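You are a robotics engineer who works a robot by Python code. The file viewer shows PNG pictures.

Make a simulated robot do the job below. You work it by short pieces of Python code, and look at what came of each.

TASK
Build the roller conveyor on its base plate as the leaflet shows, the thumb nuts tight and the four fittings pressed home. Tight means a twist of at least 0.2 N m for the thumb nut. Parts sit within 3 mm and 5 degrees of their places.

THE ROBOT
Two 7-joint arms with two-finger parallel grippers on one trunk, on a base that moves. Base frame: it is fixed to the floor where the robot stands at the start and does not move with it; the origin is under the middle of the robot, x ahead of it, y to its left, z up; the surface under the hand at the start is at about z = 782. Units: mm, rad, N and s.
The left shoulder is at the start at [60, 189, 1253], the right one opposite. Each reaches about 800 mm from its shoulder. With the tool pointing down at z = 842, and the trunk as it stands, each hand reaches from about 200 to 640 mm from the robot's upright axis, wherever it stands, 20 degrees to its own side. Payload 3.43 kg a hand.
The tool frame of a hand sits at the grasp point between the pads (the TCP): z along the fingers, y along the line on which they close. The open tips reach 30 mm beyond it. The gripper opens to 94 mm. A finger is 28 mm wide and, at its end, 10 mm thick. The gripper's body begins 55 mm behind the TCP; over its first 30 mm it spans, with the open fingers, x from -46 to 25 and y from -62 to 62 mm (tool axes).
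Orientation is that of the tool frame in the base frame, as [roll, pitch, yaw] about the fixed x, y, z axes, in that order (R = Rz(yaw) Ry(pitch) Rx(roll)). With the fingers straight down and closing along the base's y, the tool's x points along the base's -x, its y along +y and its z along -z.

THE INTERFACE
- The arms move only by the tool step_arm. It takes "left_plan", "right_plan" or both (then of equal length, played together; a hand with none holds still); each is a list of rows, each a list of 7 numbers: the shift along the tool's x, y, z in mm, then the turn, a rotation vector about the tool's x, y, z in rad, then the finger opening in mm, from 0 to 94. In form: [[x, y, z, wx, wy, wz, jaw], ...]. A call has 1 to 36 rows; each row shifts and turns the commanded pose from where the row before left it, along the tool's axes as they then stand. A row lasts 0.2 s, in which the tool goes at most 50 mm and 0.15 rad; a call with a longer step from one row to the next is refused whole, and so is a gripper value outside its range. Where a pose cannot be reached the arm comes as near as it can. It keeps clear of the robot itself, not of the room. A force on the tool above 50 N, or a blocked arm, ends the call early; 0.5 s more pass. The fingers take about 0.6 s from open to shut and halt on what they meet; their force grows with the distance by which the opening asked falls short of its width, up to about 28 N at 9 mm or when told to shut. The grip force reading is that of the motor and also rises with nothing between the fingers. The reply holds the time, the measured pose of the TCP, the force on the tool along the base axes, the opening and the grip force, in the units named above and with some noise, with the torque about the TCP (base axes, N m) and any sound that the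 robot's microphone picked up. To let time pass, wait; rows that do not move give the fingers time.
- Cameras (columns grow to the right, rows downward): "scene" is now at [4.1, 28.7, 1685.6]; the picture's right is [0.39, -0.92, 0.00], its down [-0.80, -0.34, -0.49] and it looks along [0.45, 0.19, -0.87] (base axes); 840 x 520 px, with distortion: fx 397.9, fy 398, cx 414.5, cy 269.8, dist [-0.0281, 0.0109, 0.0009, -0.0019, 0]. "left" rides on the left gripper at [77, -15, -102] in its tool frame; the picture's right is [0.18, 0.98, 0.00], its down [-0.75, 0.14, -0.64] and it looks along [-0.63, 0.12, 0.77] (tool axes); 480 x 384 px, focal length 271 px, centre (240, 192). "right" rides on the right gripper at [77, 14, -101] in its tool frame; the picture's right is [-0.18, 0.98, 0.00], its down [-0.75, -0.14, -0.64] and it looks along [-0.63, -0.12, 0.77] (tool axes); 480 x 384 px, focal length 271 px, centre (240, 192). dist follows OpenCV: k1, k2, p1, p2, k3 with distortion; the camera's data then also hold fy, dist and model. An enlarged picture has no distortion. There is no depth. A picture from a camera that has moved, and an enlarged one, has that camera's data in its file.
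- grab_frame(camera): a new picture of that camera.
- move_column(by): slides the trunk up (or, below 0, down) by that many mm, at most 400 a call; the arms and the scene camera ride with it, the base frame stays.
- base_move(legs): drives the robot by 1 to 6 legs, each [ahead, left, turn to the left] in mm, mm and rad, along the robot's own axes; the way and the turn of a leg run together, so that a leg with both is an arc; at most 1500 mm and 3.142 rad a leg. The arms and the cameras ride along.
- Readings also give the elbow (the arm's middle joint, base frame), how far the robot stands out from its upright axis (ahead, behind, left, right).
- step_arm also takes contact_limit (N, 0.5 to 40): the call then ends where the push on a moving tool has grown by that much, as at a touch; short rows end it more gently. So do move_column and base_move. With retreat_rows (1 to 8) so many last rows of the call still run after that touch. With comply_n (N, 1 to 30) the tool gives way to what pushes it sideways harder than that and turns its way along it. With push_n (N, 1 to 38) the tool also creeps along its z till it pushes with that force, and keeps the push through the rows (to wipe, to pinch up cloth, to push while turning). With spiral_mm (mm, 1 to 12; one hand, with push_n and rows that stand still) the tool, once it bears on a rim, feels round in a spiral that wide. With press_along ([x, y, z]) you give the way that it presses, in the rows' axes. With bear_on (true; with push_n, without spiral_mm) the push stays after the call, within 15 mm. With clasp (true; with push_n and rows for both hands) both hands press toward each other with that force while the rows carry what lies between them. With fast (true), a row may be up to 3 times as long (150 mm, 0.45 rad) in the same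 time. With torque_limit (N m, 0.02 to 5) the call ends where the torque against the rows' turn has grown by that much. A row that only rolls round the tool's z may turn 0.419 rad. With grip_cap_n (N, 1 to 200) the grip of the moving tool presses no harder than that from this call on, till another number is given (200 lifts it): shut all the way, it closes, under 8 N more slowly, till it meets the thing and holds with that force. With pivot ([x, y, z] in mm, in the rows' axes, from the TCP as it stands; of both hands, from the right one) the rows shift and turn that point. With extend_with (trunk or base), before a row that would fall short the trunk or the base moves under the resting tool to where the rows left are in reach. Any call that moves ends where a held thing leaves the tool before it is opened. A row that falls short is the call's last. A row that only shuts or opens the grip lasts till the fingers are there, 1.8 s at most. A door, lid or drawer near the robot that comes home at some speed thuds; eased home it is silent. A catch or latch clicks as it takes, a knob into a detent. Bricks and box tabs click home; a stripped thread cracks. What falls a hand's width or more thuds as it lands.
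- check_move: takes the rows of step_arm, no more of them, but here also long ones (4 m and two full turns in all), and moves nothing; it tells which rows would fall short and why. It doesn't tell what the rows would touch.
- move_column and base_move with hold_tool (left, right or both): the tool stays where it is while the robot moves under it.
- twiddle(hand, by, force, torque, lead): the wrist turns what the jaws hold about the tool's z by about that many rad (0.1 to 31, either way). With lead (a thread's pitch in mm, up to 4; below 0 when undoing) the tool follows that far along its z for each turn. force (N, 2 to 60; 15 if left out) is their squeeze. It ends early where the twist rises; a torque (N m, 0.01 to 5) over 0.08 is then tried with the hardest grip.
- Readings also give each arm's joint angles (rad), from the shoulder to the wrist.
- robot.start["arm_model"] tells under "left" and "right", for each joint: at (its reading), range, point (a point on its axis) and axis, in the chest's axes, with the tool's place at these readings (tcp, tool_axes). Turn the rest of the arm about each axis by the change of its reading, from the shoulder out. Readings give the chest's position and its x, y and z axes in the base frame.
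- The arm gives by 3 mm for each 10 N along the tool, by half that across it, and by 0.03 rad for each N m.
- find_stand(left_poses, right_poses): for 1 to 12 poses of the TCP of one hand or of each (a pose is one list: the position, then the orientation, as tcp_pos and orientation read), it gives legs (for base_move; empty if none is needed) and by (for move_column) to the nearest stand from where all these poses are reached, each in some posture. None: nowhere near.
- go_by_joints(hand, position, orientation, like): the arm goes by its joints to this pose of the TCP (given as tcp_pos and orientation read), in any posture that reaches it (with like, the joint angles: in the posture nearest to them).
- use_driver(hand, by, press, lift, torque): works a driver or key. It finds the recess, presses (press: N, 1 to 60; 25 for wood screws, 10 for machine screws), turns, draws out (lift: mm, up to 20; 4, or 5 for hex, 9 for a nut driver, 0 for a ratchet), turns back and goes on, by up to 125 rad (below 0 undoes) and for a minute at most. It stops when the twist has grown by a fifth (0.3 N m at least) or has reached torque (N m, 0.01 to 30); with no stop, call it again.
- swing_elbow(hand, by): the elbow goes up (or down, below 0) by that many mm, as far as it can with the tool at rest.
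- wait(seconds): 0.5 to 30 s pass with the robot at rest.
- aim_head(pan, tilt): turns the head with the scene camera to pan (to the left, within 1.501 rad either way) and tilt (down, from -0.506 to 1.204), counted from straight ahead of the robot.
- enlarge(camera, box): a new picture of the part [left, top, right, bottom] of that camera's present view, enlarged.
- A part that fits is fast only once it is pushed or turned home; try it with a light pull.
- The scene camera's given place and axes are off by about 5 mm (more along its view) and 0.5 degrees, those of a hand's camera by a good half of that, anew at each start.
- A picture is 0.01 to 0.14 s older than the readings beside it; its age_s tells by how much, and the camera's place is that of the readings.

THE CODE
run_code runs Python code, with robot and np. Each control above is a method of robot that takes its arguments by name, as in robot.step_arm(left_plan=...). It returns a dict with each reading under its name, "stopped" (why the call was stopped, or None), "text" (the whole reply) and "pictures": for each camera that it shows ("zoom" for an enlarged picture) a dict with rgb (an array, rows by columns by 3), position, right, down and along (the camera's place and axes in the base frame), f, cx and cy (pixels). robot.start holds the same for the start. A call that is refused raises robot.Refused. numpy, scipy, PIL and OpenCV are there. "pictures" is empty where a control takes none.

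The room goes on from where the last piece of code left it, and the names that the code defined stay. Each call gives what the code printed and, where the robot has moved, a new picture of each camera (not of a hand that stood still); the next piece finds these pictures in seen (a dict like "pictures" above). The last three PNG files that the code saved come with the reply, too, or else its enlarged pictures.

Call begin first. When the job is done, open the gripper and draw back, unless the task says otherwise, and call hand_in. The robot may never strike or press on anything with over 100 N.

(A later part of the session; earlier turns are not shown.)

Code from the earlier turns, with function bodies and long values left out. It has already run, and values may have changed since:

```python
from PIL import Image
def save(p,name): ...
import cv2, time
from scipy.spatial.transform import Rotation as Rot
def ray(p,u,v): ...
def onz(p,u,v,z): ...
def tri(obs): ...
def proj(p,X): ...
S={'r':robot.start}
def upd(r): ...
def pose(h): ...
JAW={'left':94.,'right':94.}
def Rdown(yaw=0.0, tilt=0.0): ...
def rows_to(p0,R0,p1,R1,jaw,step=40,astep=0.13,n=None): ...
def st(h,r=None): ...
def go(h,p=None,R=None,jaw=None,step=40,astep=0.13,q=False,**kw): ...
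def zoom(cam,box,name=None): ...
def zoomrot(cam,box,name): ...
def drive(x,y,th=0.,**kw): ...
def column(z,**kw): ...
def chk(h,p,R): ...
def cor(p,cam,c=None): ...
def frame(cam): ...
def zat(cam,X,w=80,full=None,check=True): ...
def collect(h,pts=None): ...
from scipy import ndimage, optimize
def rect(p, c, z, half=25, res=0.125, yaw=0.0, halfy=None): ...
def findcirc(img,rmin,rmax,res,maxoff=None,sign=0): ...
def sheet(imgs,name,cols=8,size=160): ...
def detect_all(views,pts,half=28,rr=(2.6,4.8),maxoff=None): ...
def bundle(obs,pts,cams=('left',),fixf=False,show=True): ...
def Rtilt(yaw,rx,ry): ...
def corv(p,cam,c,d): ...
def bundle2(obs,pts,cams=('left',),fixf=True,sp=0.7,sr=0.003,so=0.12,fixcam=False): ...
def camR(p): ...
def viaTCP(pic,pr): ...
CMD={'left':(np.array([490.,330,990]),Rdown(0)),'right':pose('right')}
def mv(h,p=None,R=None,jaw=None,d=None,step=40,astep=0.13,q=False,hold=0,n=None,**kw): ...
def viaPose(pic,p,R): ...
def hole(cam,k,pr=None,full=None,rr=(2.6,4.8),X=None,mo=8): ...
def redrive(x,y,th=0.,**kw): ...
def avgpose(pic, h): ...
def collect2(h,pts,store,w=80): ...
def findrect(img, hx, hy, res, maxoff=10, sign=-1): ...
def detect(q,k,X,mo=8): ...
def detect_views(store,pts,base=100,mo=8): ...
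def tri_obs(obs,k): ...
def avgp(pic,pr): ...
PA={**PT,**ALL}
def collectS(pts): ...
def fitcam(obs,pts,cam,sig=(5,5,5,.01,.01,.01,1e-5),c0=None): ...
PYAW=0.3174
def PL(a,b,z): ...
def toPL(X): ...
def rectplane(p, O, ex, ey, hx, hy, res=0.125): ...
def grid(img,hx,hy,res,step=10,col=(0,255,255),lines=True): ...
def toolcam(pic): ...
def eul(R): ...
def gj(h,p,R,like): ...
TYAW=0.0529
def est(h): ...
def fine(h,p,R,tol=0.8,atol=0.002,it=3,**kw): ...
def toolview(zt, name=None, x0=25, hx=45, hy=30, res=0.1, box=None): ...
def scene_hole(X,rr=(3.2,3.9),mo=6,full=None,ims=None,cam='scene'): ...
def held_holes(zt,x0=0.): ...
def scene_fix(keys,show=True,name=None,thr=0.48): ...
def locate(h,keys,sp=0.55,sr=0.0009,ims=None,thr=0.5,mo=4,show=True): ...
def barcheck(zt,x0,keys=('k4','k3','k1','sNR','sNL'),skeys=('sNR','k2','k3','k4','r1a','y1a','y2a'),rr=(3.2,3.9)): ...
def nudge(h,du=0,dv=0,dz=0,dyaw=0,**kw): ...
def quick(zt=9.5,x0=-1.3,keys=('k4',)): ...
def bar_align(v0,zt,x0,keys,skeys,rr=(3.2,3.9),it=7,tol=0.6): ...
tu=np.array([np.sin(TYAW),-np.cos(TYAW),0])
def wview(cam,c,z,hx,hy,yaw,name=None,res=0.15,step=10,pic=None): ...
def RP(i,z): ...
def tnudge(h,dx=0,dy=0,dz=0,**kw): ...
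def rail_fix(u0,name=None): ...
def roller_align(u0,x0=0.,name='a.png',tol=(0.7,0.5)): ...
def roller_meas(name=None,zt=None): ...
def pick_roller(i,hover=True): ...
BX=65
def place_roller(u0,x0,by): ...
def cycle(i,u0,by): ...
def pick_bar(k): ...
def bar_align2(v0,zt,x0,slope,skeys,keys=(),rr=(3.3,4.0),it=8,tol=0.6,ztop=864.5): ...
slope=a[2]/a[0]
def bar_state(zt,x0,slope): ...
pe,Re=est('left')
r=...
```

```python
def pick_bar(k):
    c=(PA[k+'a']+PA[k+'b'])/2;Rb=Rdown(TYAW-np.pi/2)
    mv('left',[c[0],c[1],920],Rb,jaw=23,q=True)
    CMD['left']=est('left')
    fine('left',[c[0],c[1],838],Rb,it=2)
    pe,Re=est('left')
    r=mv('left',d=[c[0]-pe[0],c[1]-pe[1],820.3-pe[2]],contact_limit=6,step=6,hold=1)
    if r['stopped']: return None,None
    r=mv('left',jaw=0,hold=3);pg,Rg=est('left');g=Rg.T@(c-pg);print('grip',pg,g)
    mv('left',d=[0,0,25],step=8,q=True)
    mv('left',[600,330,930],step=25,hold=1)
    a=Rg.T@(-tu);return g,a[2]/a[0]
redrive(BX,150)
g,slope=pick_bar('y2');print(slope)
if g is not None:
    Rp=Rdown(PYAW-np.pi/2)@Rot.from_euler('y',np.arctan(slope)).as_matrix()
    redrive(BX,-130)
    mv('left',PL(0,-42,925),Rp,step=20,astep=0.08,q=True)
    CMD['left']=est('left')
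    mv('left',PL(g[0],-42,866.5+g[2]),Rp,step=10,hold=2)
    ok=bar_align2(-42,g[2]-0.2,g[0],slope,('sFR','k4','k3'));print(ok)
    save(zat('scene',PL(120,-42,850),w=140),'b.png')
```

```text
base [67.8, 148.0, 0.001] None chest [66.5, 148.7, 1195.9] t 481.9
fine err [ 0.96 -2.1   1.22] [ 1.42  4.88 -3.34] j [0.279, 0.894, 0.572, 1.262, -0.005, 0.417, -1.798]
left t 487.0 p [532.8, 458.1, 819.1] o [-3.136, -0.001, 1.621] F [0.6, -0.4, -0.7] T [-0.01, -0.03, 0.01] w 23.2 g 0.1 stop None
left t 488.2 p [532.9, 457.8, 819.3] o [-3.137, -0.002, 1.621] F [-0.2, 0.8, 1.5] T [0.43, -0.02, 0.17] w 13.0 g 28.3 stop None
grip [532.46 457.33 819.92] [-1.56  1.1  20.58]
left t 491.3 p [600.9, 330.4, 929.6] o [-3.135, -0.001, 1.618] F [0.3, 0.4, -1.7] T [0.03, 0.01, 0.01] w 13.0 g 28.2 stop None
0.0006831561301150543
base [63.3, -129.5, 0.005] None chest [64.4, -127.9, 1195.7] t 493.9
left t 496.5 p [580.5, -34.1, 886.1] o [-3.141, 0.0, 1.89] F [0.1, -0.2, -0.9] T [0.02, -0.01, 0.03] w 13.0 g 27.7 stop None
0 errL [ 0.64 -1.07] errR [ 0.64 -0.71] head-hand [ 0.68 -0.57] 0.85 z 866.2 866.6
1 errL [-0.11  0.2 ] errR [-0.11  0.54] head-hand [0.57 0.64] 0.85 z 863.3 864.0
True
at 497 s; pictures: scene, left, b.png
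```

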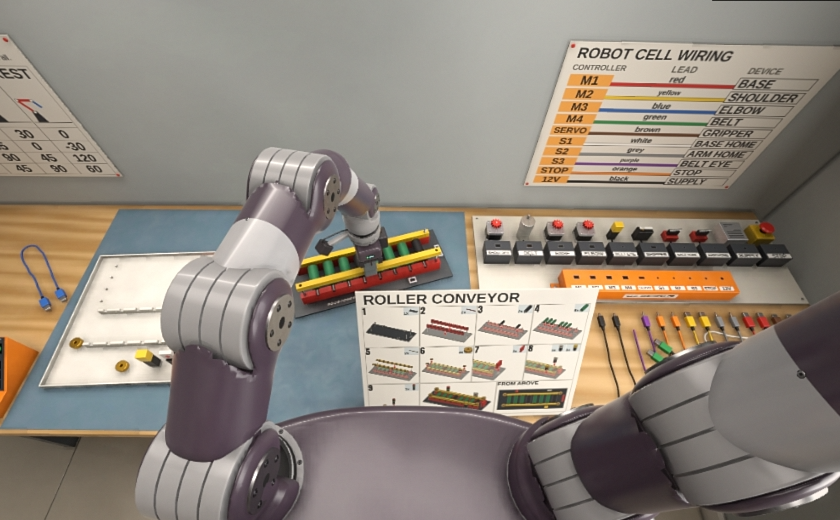

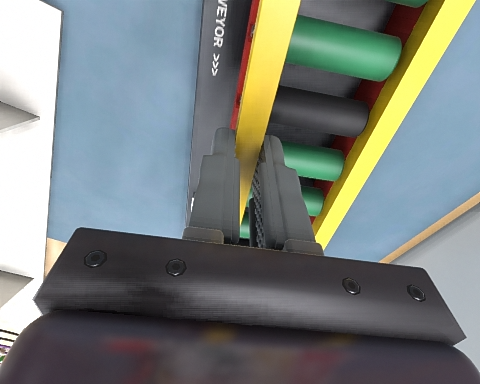

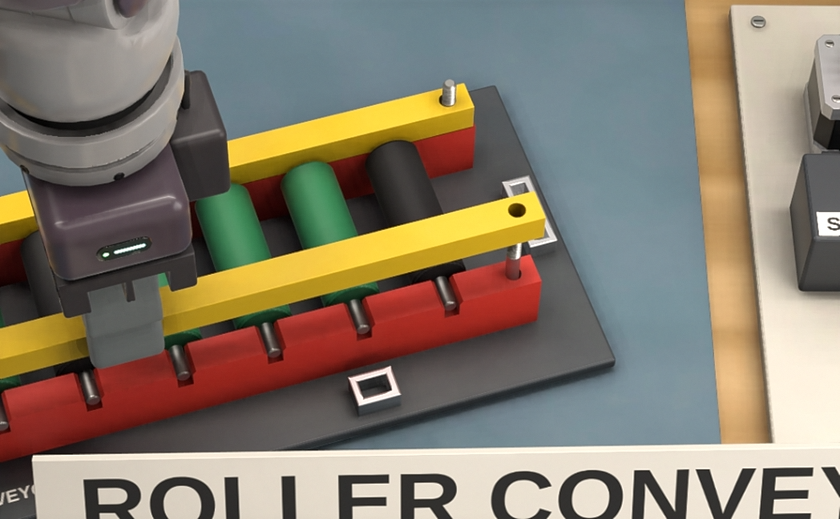

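```python
r=mv('left',d=[0,0,-11],step=1.2,contact_limit=5,hold=1)
scene_fix(('sFR','k4','k3'));bar_state(g[2]-0.2,-2.1,slope)
save(zat('scene',PL(120,-42,850),w=140),'b.png');save(zat('scene',PL(-120,-42,850),w=140),'c.png')
```

```text
left t 499.6 p [579.8, -34.0, 872.9] o [-3.141, 0.0, 1.89] F [0.0, -0.5, -0.4] T [0.02, -0.01, 0.05] w 13.0 g 27.6 stop None
drop k3 1.26
fix ['sFR', 'k4'] 0.07 [ 0.09  0.06 -0.34] [ 0.1   0.17 -0.39]
right end: hand [162.11 -42.92 852.81] head [162.75 -41.95 852.81] 0.85
at 500 s; pictures: scene, left, b.png, c.png
```

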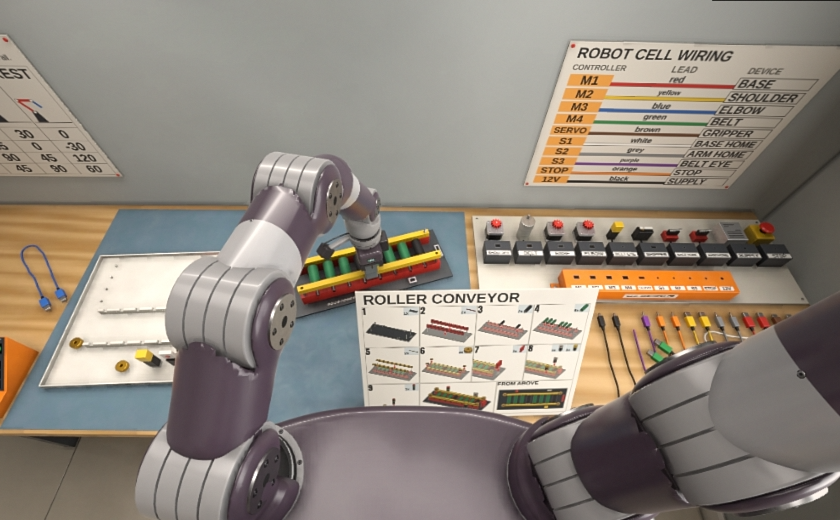

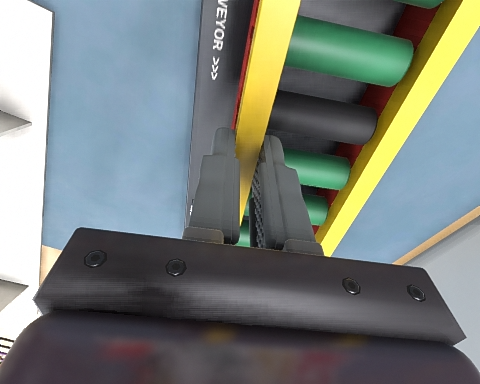

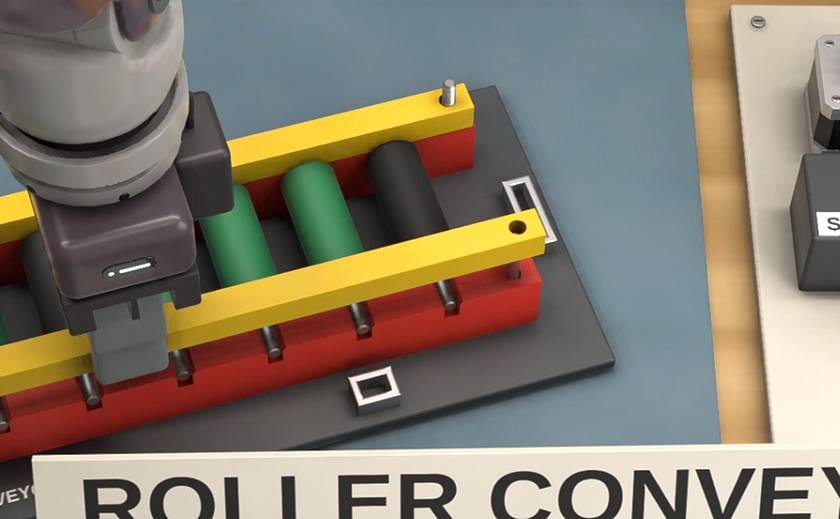

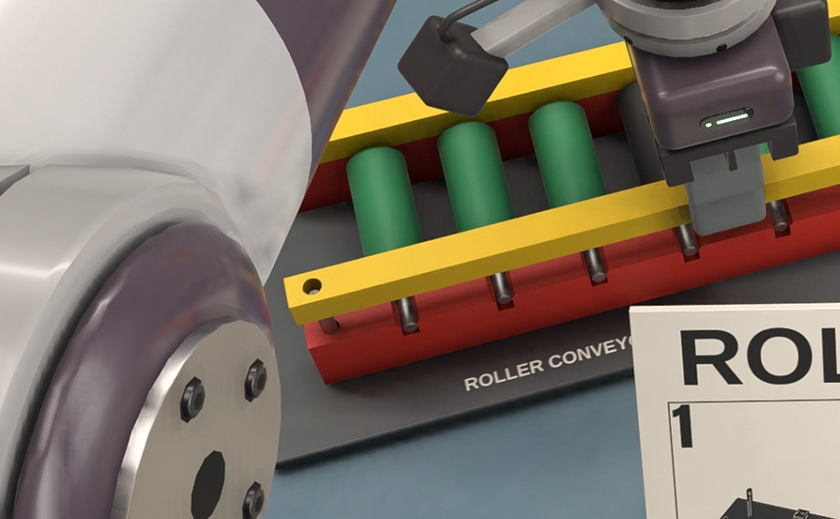

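```python
r=mv('left',d=[0,0,-22],step=2,contact_limit=6,hold=1)
pe,Re=est('left');print(pe)
if pe[2]<858:
    r=mv('left',jaw=23,hold=2)
    mv('left',d=[0,0,45],step=12,q=True)
    mv('left',[590,100,960],q=True)
    mv('left',[520,280,980],Rdown(0),q=True,hold=2)
    scene_fix(['sFR','sNR','k3','k4','sNL','sFL'])
    save(zat('scene',PL(0,0,810),w=190),'b.png')
```

```text
left t 502.6 p [580.2, -33.1, 855.9] o [-3.14, 0.0, 1.886] F [0.0, -0.2, 0.7] T [0.08, -0.02, -0.01] w 13.0 g 27.6 stop stopped in row 12 (left hand): the force on the tool changed by as much as was asked; the commanded pose now lies on the row's line, as far along as the tool got
  >> stopped in row 12 (left hand): the force on the tool changed by as much as was asked; the commanded pose now lies on the row's line, as far along as the tool got
[579.78 -33.57 856.01]
left t 503.5 p [580.3, -32.4, 855.9] o [3.141, -0.002, 1.886] F [-0.3, -0.3, 1.7] T [0.0, 0.01, -0.06] w 23.3 g 0.0 stop None
fix ['sFR', 'sNR', 'k3', 'k4', 'sNL', 'sFL'] 0.25 [0.36 0.06 0.15] [ 0.17 -0.19  0.15]
at 508 s; pictures: scene, left, b.png
```

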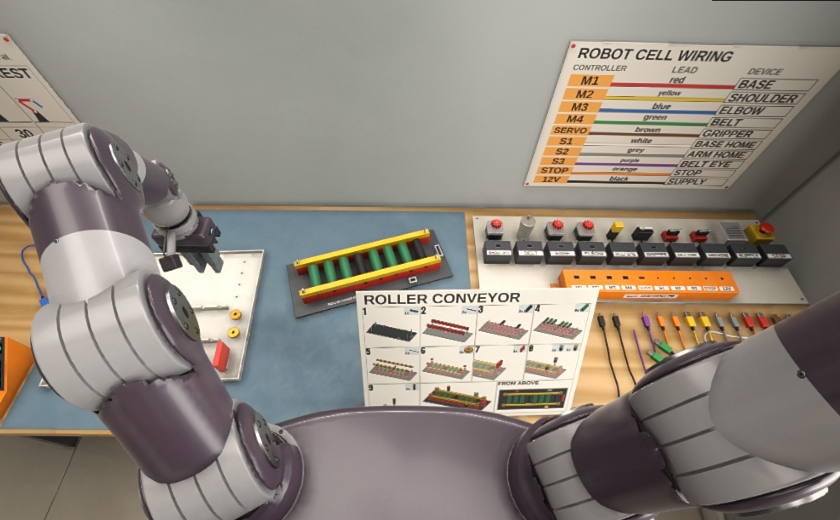

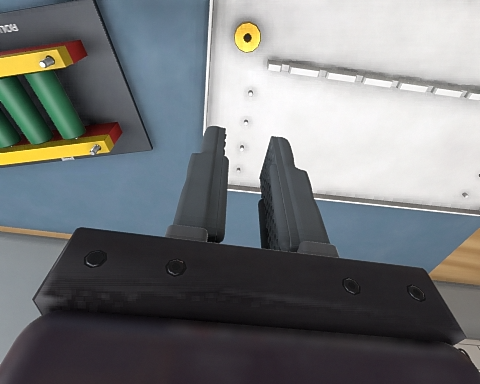

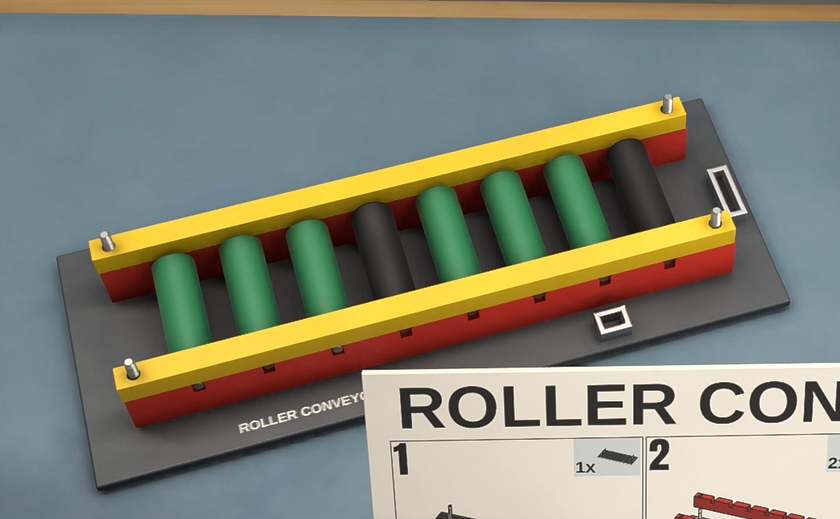

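```python
PA['n2']=np.array([360.2,495.7,798.6])
def nut_in_tool(zt,name=None,c=(0,0)):
    f=toolcam(frame('left'));uv=proj(f,np.array([c[0],c[1],zt],float))
    z=toolcam(zoom('left',[uv[0]-40,uv[1]-32,uv[0]+40,uv[1]+32]))
    im=rectplane(z,np.array([c[0],c[1],zt],float),[0,1,0],[-1,0,0],16,16,0.1)
    s,j,i,r_=findcirc(im,3.0,4.3,0.1,5)
    if name: cv2.circle(im,(int(j),int(i)),int(r_),(255,0,255),1);Image.fromarray(cv2.resize(grid(im,16,16,0.1,4),None,fx=2,fy=2)).save(name)
    return c[0]+16-i*0.1,c[1]+j*0.1-16,round(s,2),round(r_*0.1,2)
redrive(BX,20)
Rn=Rdown(TYAW-np.pi/2);c=PA['n3']
mv('left',[c[0],c[1],900],Rn,jaw=31,q=True)
CMD['left']=est('left')
mv('left',[c[0],c[1],836],Rn,hold=2,step=20)
pe,Re=est('left');print(Re.T@(c-pe),nut_in_tool(pe[2]-798.5,'a.png'))
```

```text
base [63.2, 23.9, -0.005] None chest [65.3, 23.0, 1195.9] t 510.2
left t 514.3 p [491.8, 280.3, 837.1] o [-3.138, 0.006, 1.628] F [-0.5, -0.2, -0.9] T [0.0, 0.02, -0.01] w 31.6 g 0.0 stop None
[-0.07 -1.69 39.05] (np.float64(-0.13827931815496797), np.float64(-2.2217933065454645), 0.69, np.float64(3.78))
at 514 s; pictures: scene, right, left, a.png
```

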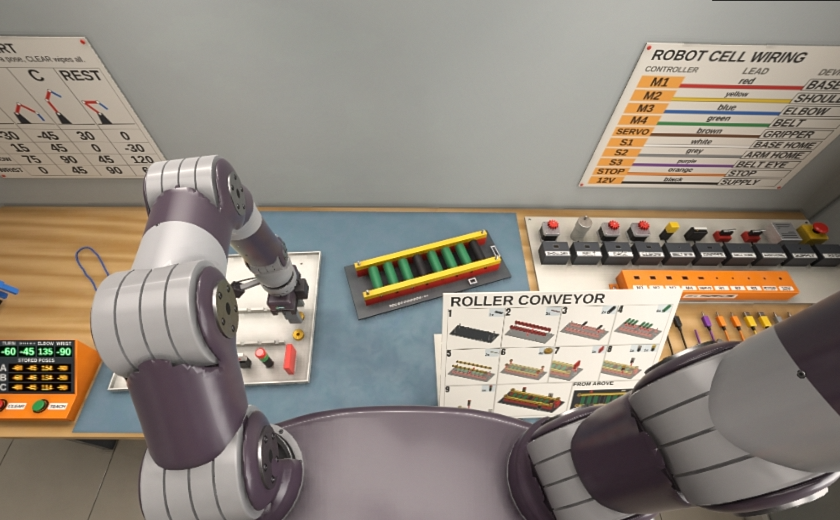

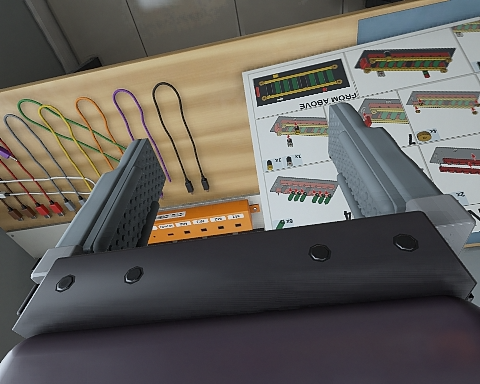

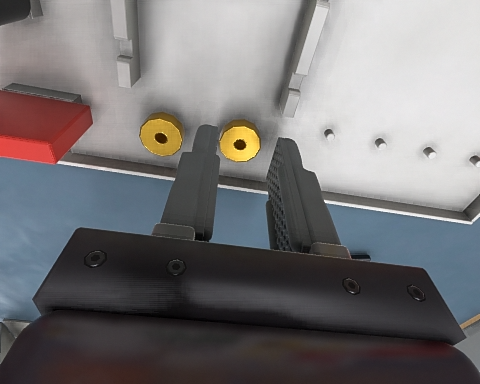

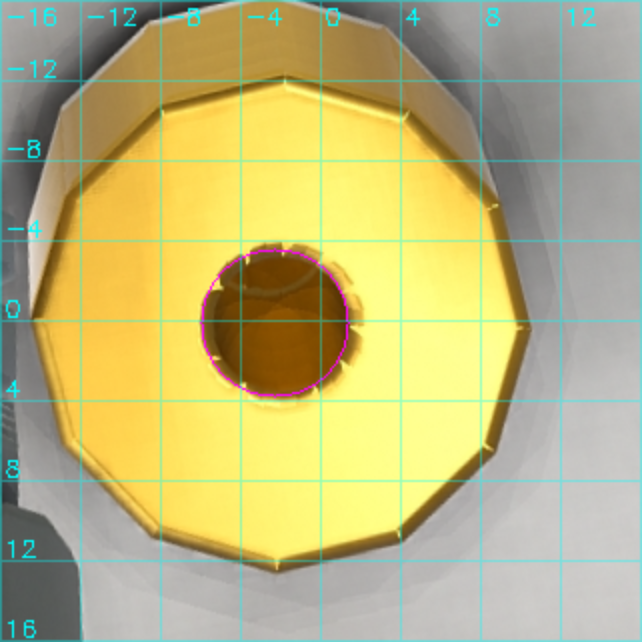

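```python
def nut_in_tool(zt,name=None,c=(0,0)):
    f=toolcam(frame('left'));uv=proj(f,np.array([c[0],c[1],zt],float))
    z=toolcam(zoom('left',[uv[0]-40,uv[1]-32,uv[0]+40,uv[1]+32]))
    im=rectplane(z,np.array([c[0],c[1],zt],float),[0,1,0],[-1,0,0],18,18,0.1)
    s,j,i,r_=findcirc(im,3.0,4.3,0.1,5)
    g=cv2.GaussianBlur(im.astype(np.float32),(0,0),1.0)
    def score(cj,ci,ph,ap,sc):
        tot=0
        th=ph+np.arange(12)*np.pi/6;n=np.stack([np.cos(th),np.sin(th)],1);t=np.stack([-np.sin(th),np.cos(th)],1)
        P=np.array([cj,ci])+n[:,None,:]*ap+t[:,None,:]*np.linspace(-26,26,9)[None,:,None]
        def smp(P): return cv2.remap(g,P[...,0].astype(np.float32),P[...,1].astype(np.float32),cv2.INTER_LINEAR)
        d=np.linalg.norm(smp(P+n[:,None,:]*1.5)-smp(P-n[:,None,:]*1.5),axis=2);return (d/(d+25)).mean()
    best=max((score(j+a,i+b,ph,ap,0),j+a,i+b,ph,ap) for a in range(-6,7,2) for b in range(-6,7,2) for ph in np.arange(0,np.pi/6,np.pi/60) for ap in(114,116,118))
    o=optimize.minimize(lambda x:-score(x[0],x[1],x[2]/100,x[3],0),[best[1],best[2],best[3]*100,best[4]],method='Nelder-Mead',options=dict(initial_simplex=np.array([best[1],best[2],best[3]*100,best[4]])+np.vstack([np.zeros(4),np.eye(4)]),xatol=0.05))
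    cj,ci,ph,ap=o.x;ph=(ph/100+np.pi/12)%(np.pi/6)-np.pi/12
    if name:
        th=ph+np.pi/12+np.arange(12)*np.pi/6;P=np.stack([cj+ap/np.cos(np.pi/12)*np.cos(th),ci+ap/np.cos(np.pi/12)*np.sin(th)],1)
        cv2.polylines(im,[P.round().astype(np.int32)],True,(255,0,255),1);cv2.circle(im,(int(j),int(i)),int(r_),(255,0,255),1);Image.fromarray(cv2.resize(grid(im,18,18,0.1,4),None,fx=1.6,fy=1.6)).save(name)
    print('nut: hole',round(c[0]+18-i*.1,2),round(c[1]+j*.1-18,2),'rim',round(c[0]+18-ci*.1,2),round(c[1]+cj*.1-18,2),'phase',round(ph,3),'ap',round(ap*.1,2),round(-o.fun,2))
    return c[0]+18-ci*0.1,c[1]+cj*0.1-18,ph
def tturn(h,dx,dy,dz,a,**kw):
    p,R=CMD[h];return mv(h,p+R@np.array([dx,dy,dz],float),R@Rot.from_euler('z',a).as_matrix(),**{'q':True,'hold':2,**kw})
def nut_grab():
    for k in range(5):
        pe,Re=est('left');x,y,ph=nut_in_tool(pe[2]-798.5,'a.png')
        if abs(x)<0.8+.1*k and abs(y)<0.7+.1*k and abs(ph)<0.04: break
        tturn('left',x*0.9,y*0.9,0,ph if abs(ph)>0.03 else 0)
    r=mv('left',d=[0,0,818.3-pe[2]],contact_limit=6,step=5,hold=1,q=True)
    if r['stopped']: return None
    r=mv('left',jaw=0,hold=3);pg,Rg=est('left');zt=pg[2]-798.5
    if not 21<r['left_gripper_width']<24.5: return None
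    mv('left',d=[0,0,20],step=6,q=True);mv('left',d=[0,0,70],step=25,hold=2)
    x,y,ph=nut_in_tool(zt,'b.png');print('zt',zt,'tilt',Rg[:2,2]*1000);return np.array([x,y,zt])
NT=nut_grab()
```

```text
nut: hole -0.14 -2.22 rim -0.15 -2.16 phase -0.249 ap 11.6 0.79
nut: hole -0.78 -0.32 rim -0.46 -0.08 phase 0.002 ap 11.41 0.81
left t 517.7 p [491.1, 280.7, 818.5] o [-3.136, 0.004, 1.872] F [-0.1, -0.1, -1.2] T [0.0, 0.02, 0.0] w 22.3 g 28.6 stop None
left t 520.1 p [488.9, 282.2, 905.9] o [-3.136, 0.004, 1.872] F [0.0, 0.1, 0.5] T [0.0, 0.02, 0.02] w 22.3 g 28.1 stop None
nut: hole -0.28 -0.1 rim -0.19 0.12 phase 0.101 ap 11.49 0.63
zt 20.185540846389017 tilt [-4.   -5.17]
at 520 s; pictures: scene, left, a.png, b.png
```

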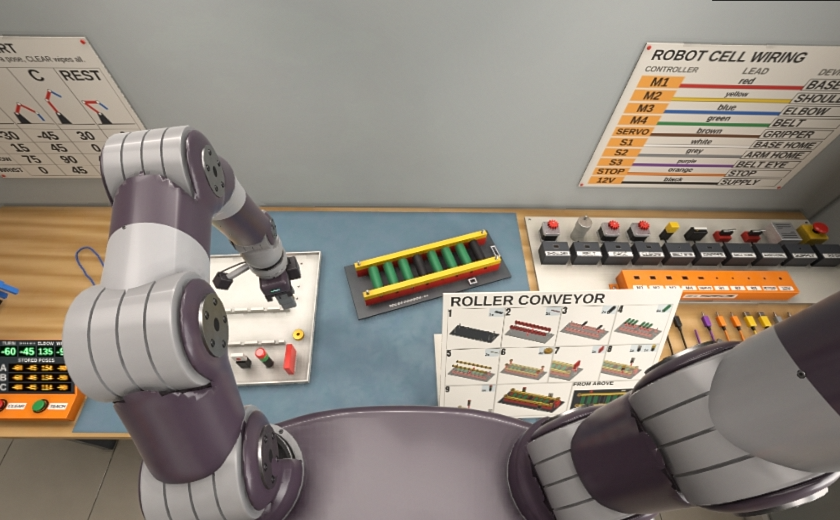

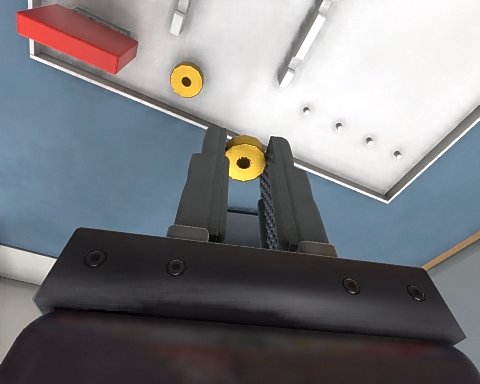

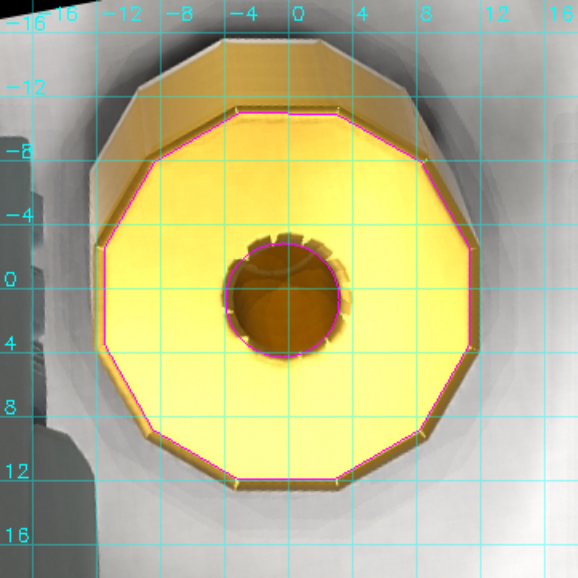

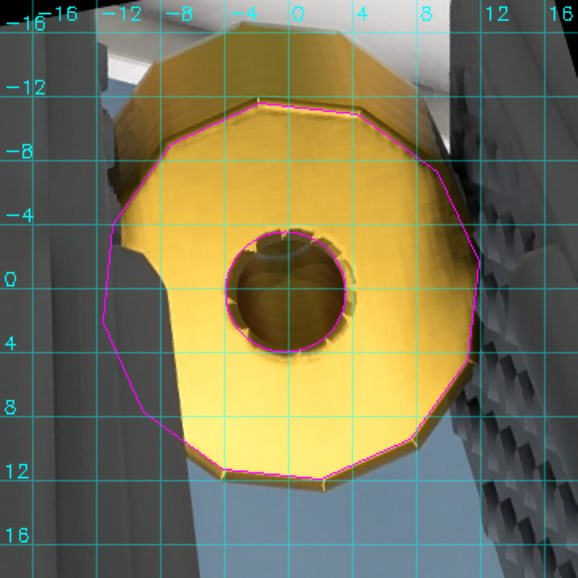

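```python
def stud_in_tool(k,name=None):
    pe,Re=est('left');X=PA[k];z=zat('left',X,check=False);q=cor(viaPose(z,pe,Re),'left')
    img,back=rect(q,X,X[2],14,yaw=PYAW);s,j,i,r_=findcirc(img,1.8,2.3,0.125,4,sign=-1)
    s2,j2,i2,r2=findcirc(img,1.8,2.3,0.125,4,sign=0)
    if s2>s+0.1: s,j,i,r_=s2,j2,i2,r2
    if name: cv2.circle(img,(int(j),int(i)),int(r_),(255,0,255),1);Image.fromarray(cv2.resize(img,None,fx=2,fy=2)).save(name)
    return back(j,i),s,pe,Re
def nut_align(k,NT,it=7):
    for n in range(it):
        Y,s,pe,Re=stud_in_tool(k,'a.png');N=pe+Re@NT;e=(N-Y)[:2];tilt=Re[:2,2]
        print(n,'err',e,'pic',(Y-PA[k])[:2],round(s,2),'z',N[2].round(1),'tilt',tilt*1000)
        if s<0.45: return None
        if np.linalg.norm(e)<0.5+0.05*n and np.linalg.norm(tilt)<0.009: return pe
        p,R=CMD['left']
        if np.linalg.norm(tilt)>0.007:
            ax=np.cross(Re[:,2],[0,0,-1]);R=Rot.from_rotvec(ax*0.8).as_matrix()@R
        mv('left',p-np.array([e[0],e[1],0])*0.9,R,q=True,hold=2)
    return None
c=PA['sNL']
mv('left',[c[0],c[1],925],Rdown(PYAW),q=True)
CMD['left']=est('left')
mv('left',[c[0],c[1],898],Rdown(PYAW),q=True,hold=2)
pe=nut_align('sNL',NT);print(S['r']['left_joint angles'])
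```

```text
0 err [3.7  1.78] pic [-3.3  -2.49] 0.41 z 877.4 tilt [4.07 1.85]
[-0.227, 0.698, 0.576, 1.408, -0.005, 0.452, 0.555]
at 524 s; pictures: scene, left, a.png
```

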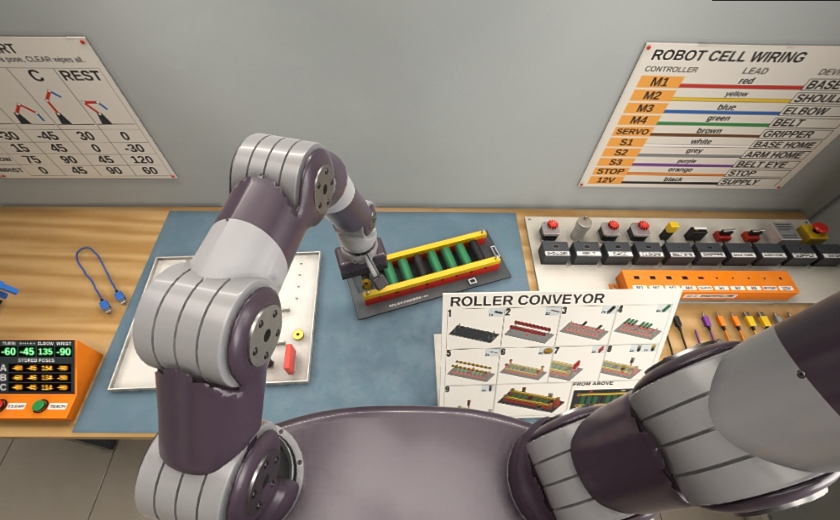

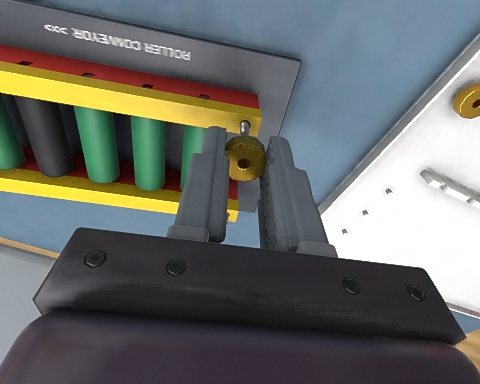

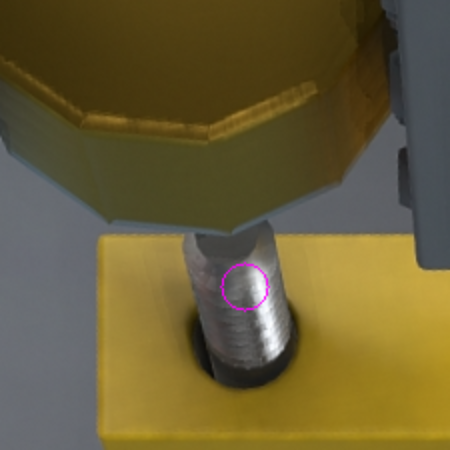

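```python
mv('left',d=[0,0,8],q=True,hold=2)
pe=nut_align('sNL',NT)
if pe is not None:
    r=mv('left',d=[0,0,884-pe[2]],step=8,q=True,hold=2)
    pe,Re=est('left');print(pe+Re@NT-PA['sNL'])
    wview('left',PA['sNL'],834,20,25,PYAW,'b.png',res=0.08,step=5)
```

```text
0 err [ 0.06 -0.58] pic [0.02 0.78] 0.52 z 886.8 tilt [5.38 1.95]
1 err [ 1.06 -0.41] pic [-0.24  0.34] 0.5 z 885.6 tilt [4.6  1.55]
2 err [-0.12  0.68] pic [-0.7   0.27] 0.55 z 886.0 tilt [4.1  1.18]
3 err [-0.13  0.65] pic [-0.68  0.2 ] 0.56 z 885.9 tilt [4.08 1.19]
4 err [-0.04 -0.65] pic [-0.03  0.04] 0.48 z 885.4 tilt [5.06 3.15]
[-0.41 -0.63 17.13]
at 529 s; pictures: scene, left, a.png, b.png
```

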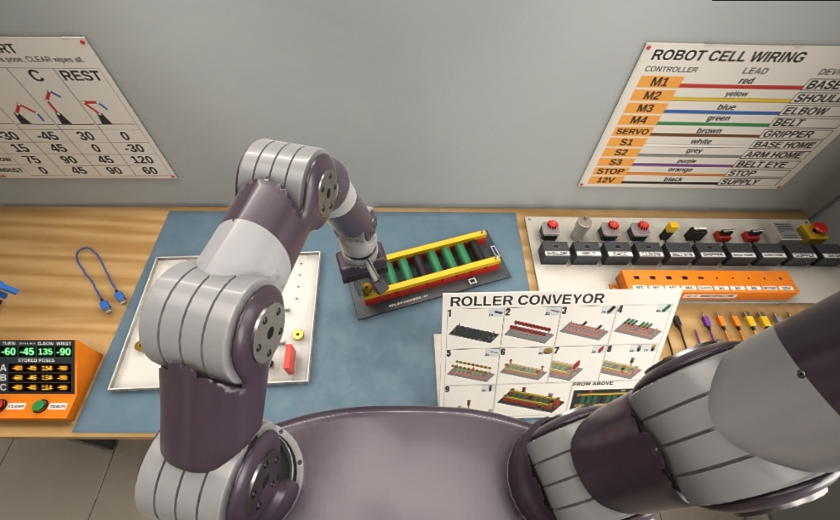

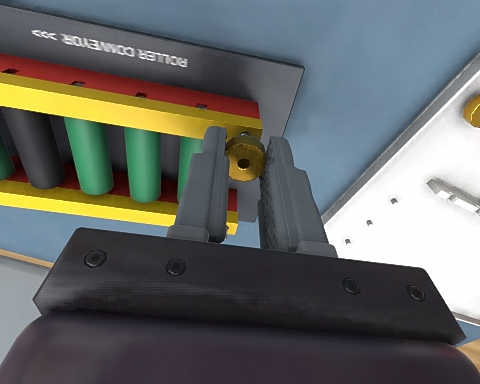

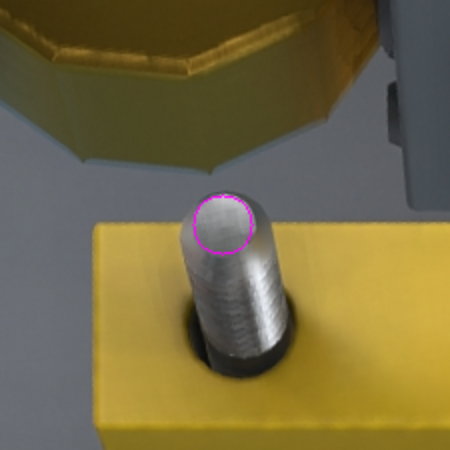

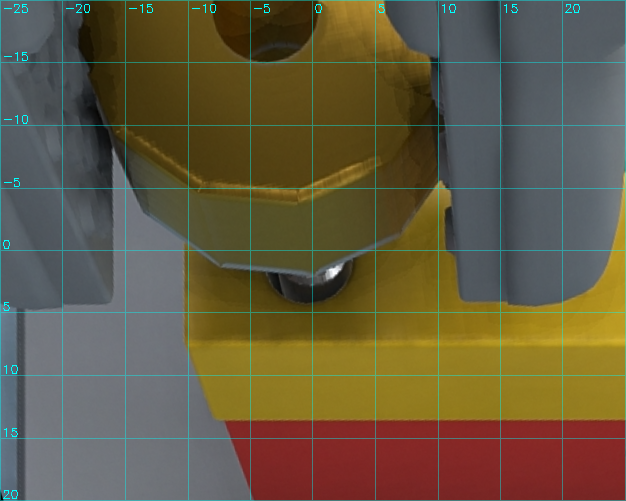

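```python
r=mv('left',d=[0.2,0.5,-16],step=1.5,contact_limit=4,hold=1)
pe,Re=est('left');print(pe+Re@NT-PA['sNL'])
nut_in_tool(NT[2],'a.png')
save(zat('scene',PA['sNL'],w=100),'b.png')
```

```text
left t 530.5 p [530.2, 117.2, 879.2] o [3.14, 0.005, -2.817] F [0.0, 0.3, -0.6] T [0.01, 0.01, -0.01] w 22.3 g 28.0 stop stopped in row 6 (left hand): the force on the tool changed by as much as was asked; the commanded pose now lies on the row's line, as far along as the tool got
  >> stopped in row 6 (left hand): the force on the tool changed by as much as was asked; the commanded pose now lies on the row's line, as far along as the tool got
[-1.   -1.06 11.96]
nut: hole -0.52 0.07 rim -0.32 0.75 phase 0.116 ap 11.63 0.45
at 531 s; pictures: scene, left, a.png, b.png
```

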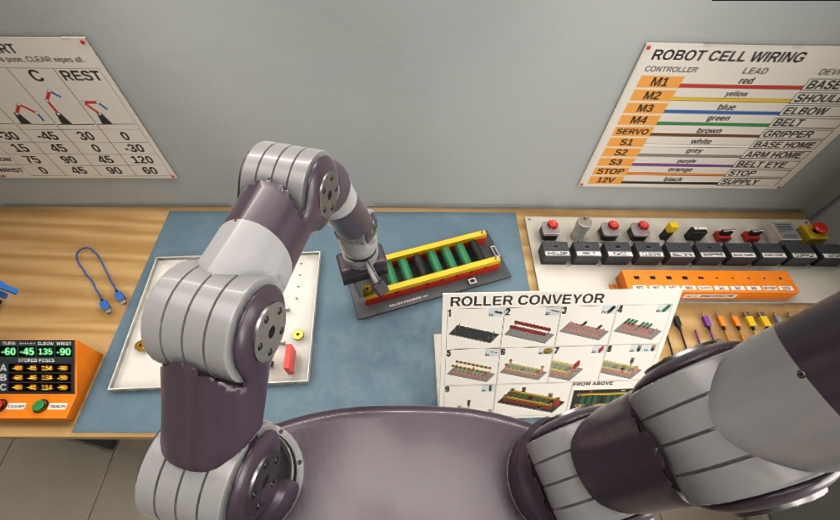

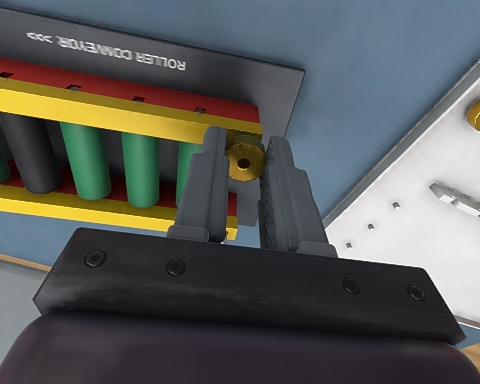

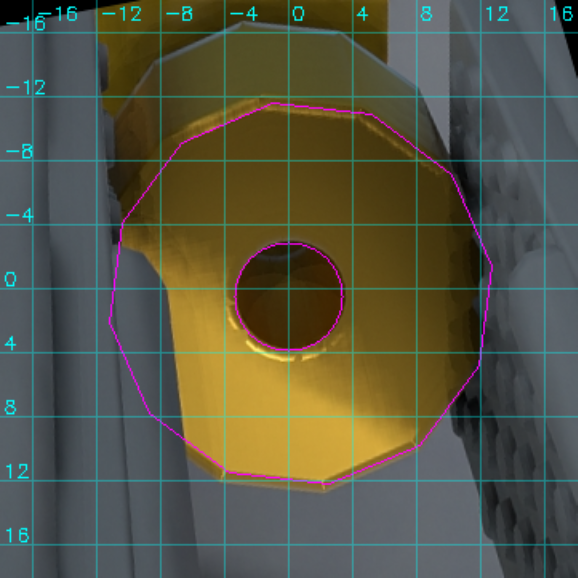

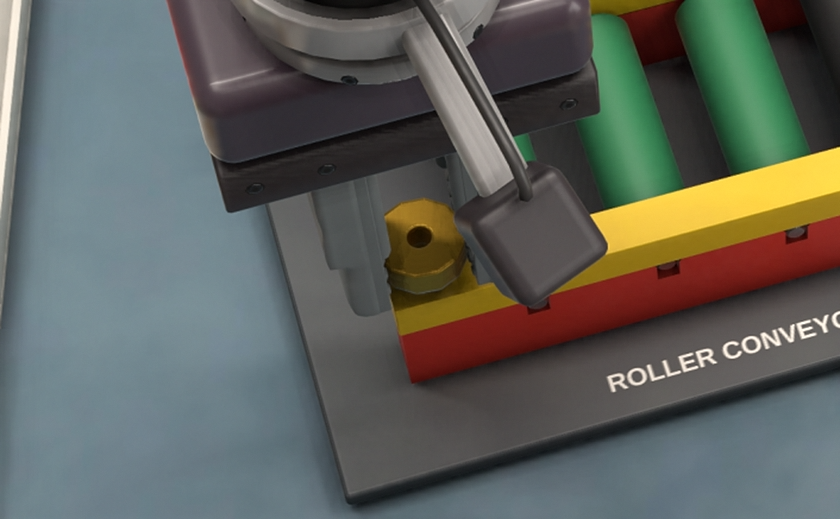

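```python
def bar_fix(k,name=None):
    # the bar's edge that faces the camera and its end, against their places (yaw = PYAW views)
    c=PA[k];pic=wview('left',c,834,16,22,PYAW);res=0.08
    im,_=rect(cor(pic,'left'),c,834,16,res=res,yaw=PYAW,halfy=22);f=cv2.GaussianBlur(im.astype(np.float32),(0,0),1.5)
    U=-22+res*np.arange(im.shape[1]);V=16-res*np.arange(im.shape[0]);sg=-1 if k[2]=='L' else 1
    ye=f[...,0]+f[...,1]-2*f[...,2]
    pu=np.gradient(ye[(V<-5.2)&(V>-6.2)].mean(0))*-sg;m=np.abs(U-sg*10)<2.5;du=U[m][pu[m].argmax()]-sg*10
    cols=(U*sg<-8)&(U*sg>-20);pv=-np.gradient(np.log(f[:,cols,0].mean(1)));m=np.abs(V+7)<2;dv=V[m][pv[m].argmax()]+7
    if name:
        cv2.line(im,(int((sg*10+du+22)/res),0),(int((sg*10+du+22)/res),im.shape[0]),(255,0,255),1);cv2.line(im,(0,int((16+7-dv)/res)),(im.shape[1],int((16+7-dv)/res)),(255,0,255),1);Image.fromarray(im).save(name)
    return du,dv
def nut_off(k,NT,name=None):
    pe,Re=est('left');du,dv=bar_fix(k,name);e=toPL(pe+Re@NT)-toPL(PA[k])-[du,dv,0];print('nut off',e,'pic',round(du,2),round(dv,2));return e
e=nut_off('sNL',NT,'a.png')
nudge('left',-e[0],-e[1],0);e=nut_off('sNL',NT)
r=mv('left',d=[0,0,-8],step=1,contact_limit=7,hold=1);e=nut_off('sNL',NT,'b.png')
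```

```text
nut off [ 0.61  0.36 11.96] pic 0.08 -1.64
nut off [-0.07 -0.25 12.07] pic -0.4 -0.04
left t 533.6 p [530.3, 118.4, 870.8] o [-3.141, 0.005, -2.817] F [0.6, 0.2, -0.2] T [-0.03, 0.0, 0.02] w 22.3 g 28.1 stop stopped in row 9 (left hand): the force on the tool changed by as much as was asked; the commanded pose now lies on the row's line, as far along as the tool got
  >> stopped in row 9 (left hand): the force on the tool changed by as much as was asked; the commanded pose now lies on the row's line, as far along as the tool got
nut off [ 0.08 -0.37  3.86] pic -0.16 0.76
at 534 s; pictures: scene, left, a.png, b.png
```

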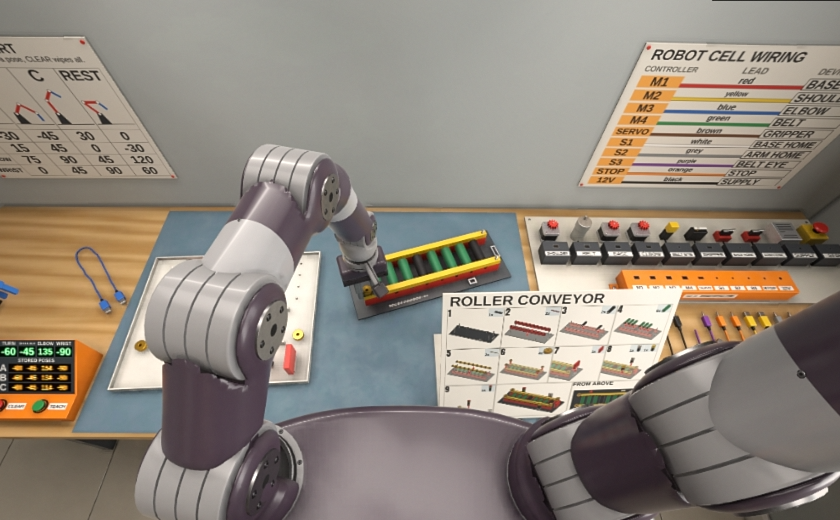

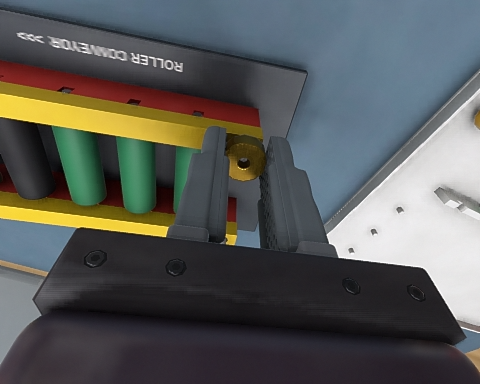

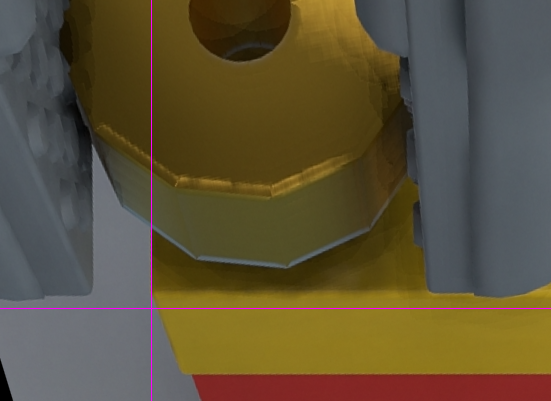

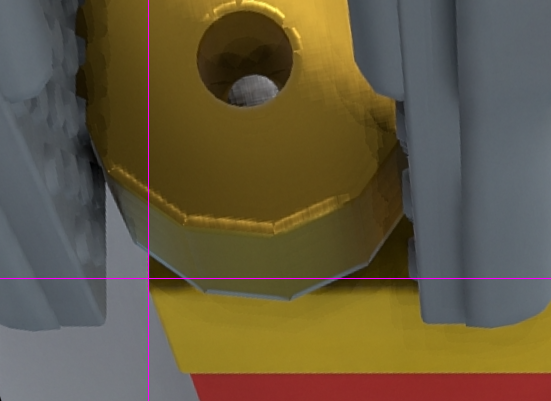

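```python
r=mv('left',d=[0,0,-1],n=1,hold=3)
r=upd(robot.twiddle(hand='left',by=6.3,force=15,torque=0.3,lead=1.0));print(r['text'])
CMD['left']=est('left');JAW['left']=r['left_gripper_width']
pe,Re=est('left');print(pe-PA['sNL'])
save(zat('left',PA['sNL'],check=False),'a.png');save(zat('scene',PA['sNL'],w=100),'b.png')
```

```text
left t 534.4 p [530.3, 118.4, 870.8] o [-3.141, 0.005, -2.817] F [0.7, -0.4, 2.1] T [0.0, 0.02, 0.01] w 22.3 g 28.2 stop None
t: 550.7
left_tcp_pos: [529.9, 118.3, 870.5]
left_orientation: [3.141, 0.0, 0.323]
left_force: [-1.5, -0.3, -0.8]
left_mean force: [0.11, 0.02, -0.15]
left_torque: [-0.03, -0.01, -0.06]
left_gripper_width: 35.8
left_grasp_force: 0.0
left_joint angles: [-0.223, 0.773, 0.592, 1.358, 0.002, 0.419, -2.597]
left_elbow: [391.1, 148.5, 1309.9]
right_tcp_pos: [216.6, -455.3, 1148.7]
right_orientation: [3.141, -0.001, -3.141]
right_force: [0.5, -0.8, -0.5]
right_mean force: [0.06, -0.04, -0.07]
right_torque: [0.01, 0.0, 0.03]
right_gripper_width: 94.2
right_grasp_force: 0.0
right_joint angles: [1.267, 0.227, -0.185, 2.255, -0.002, 0.843, -1.267]
right_elbow: [146.9, -240.5, 1506.7]
trunk travel left (down, up): [-769.0, 221.0]
robot x, y, heading: [63.2, 23.8, -0.005]
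stands out: [562.0, 265.0, 266.0, 541.0]
chest position: [66.3, 19.5, 1195.9]
chest axes: [[1.0, -0.0002, -0.0011], [0.0002, 1.0, 0.001], [0.0011, -0.001, 1.0]]
head pan, tilt: [0.002, 0.998]
fingers rolled: 6.283
strokes: 3
[-1.42  0.24 24.51]
at 551 s; pictures: scene, left, a.png, b.png
```

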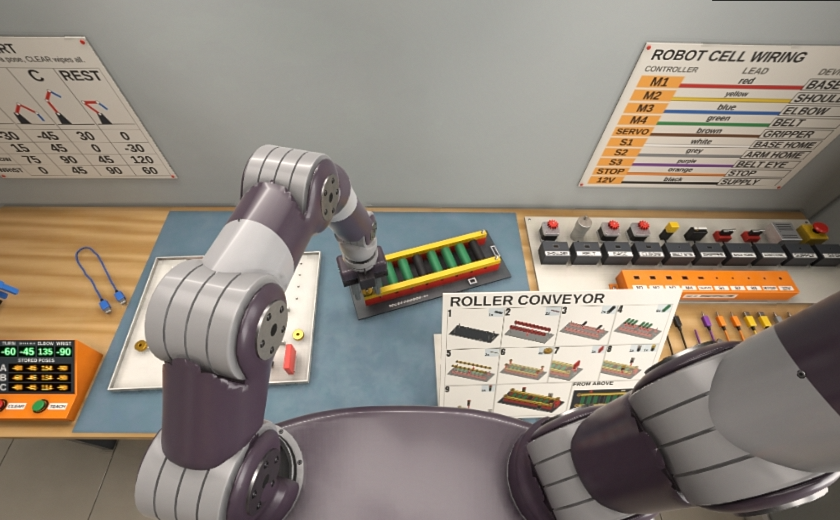

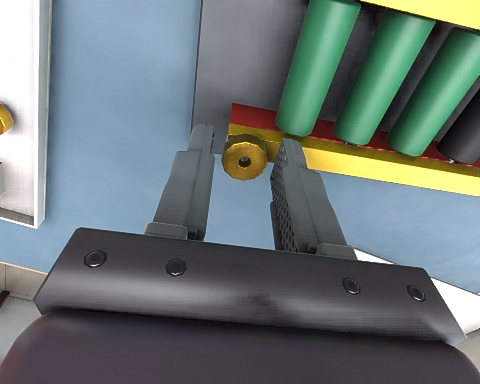

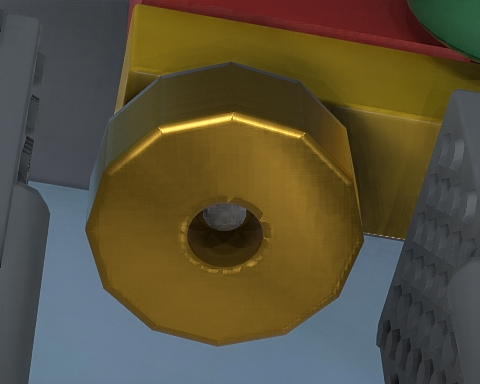

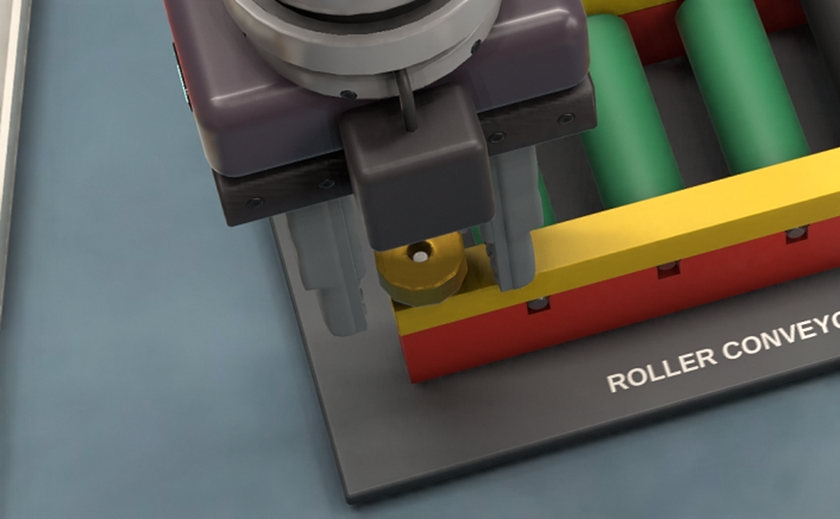

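```python
def tw(by,**kw):
    r=upd(robot.twiddle(hand='left',by=by,**{'force':15,'torque':0.3,'lead':1.0,**kw}));st('left')
    for l in r['text'].split('\n'):
        if not any(l.startswith(s) for s in('t:','left_','right_','trunk','robot x','stands','chest','head')): print('  >>',l)
    CMD['left']=est('left');JAW['left']=r['left_gripper_width'];print('j',r['left_joint angles']);return r
def nut_look(k,name,ztop=848):
    pe,Re=est('left');x,y,ph=nut_in_tool(pe[2]-ztop,name);print('stud in tool',Re.T@(PA[k]-pe))
nut_look('sNL','a.png',850)
r=tw(12.6)
nut_look('sNL','b.png',848)
```

```text
nut: hole -0.15 0.4 rim -0.55 0.51 phase 0.124 ap 11.84 0.63
stud in tool [ 1.3   0.67 24.5 ]
left t 600.8 p [529.7, 118.0, 868.5] o [3.14, 0.012, -2.868] F [-0.7, 0.0, 0.3] T [0.0, -0.01, -0.03] w 35.8 g 0.0 stop None
  >> fingers rolled: 12.601
  >> strokes: 6
j [-0.227, 0.763, 0.613, 1.353, -0.017, 0.405, 0.518]
nut: hole -0.49 -0.09 rim 0.38 0.16 phase 0.116 ap 11.81 0.56
stud in tool [-0.77 -0.63 22.46]
at 601 s; pictures: scene, left, a.png, b.png
```

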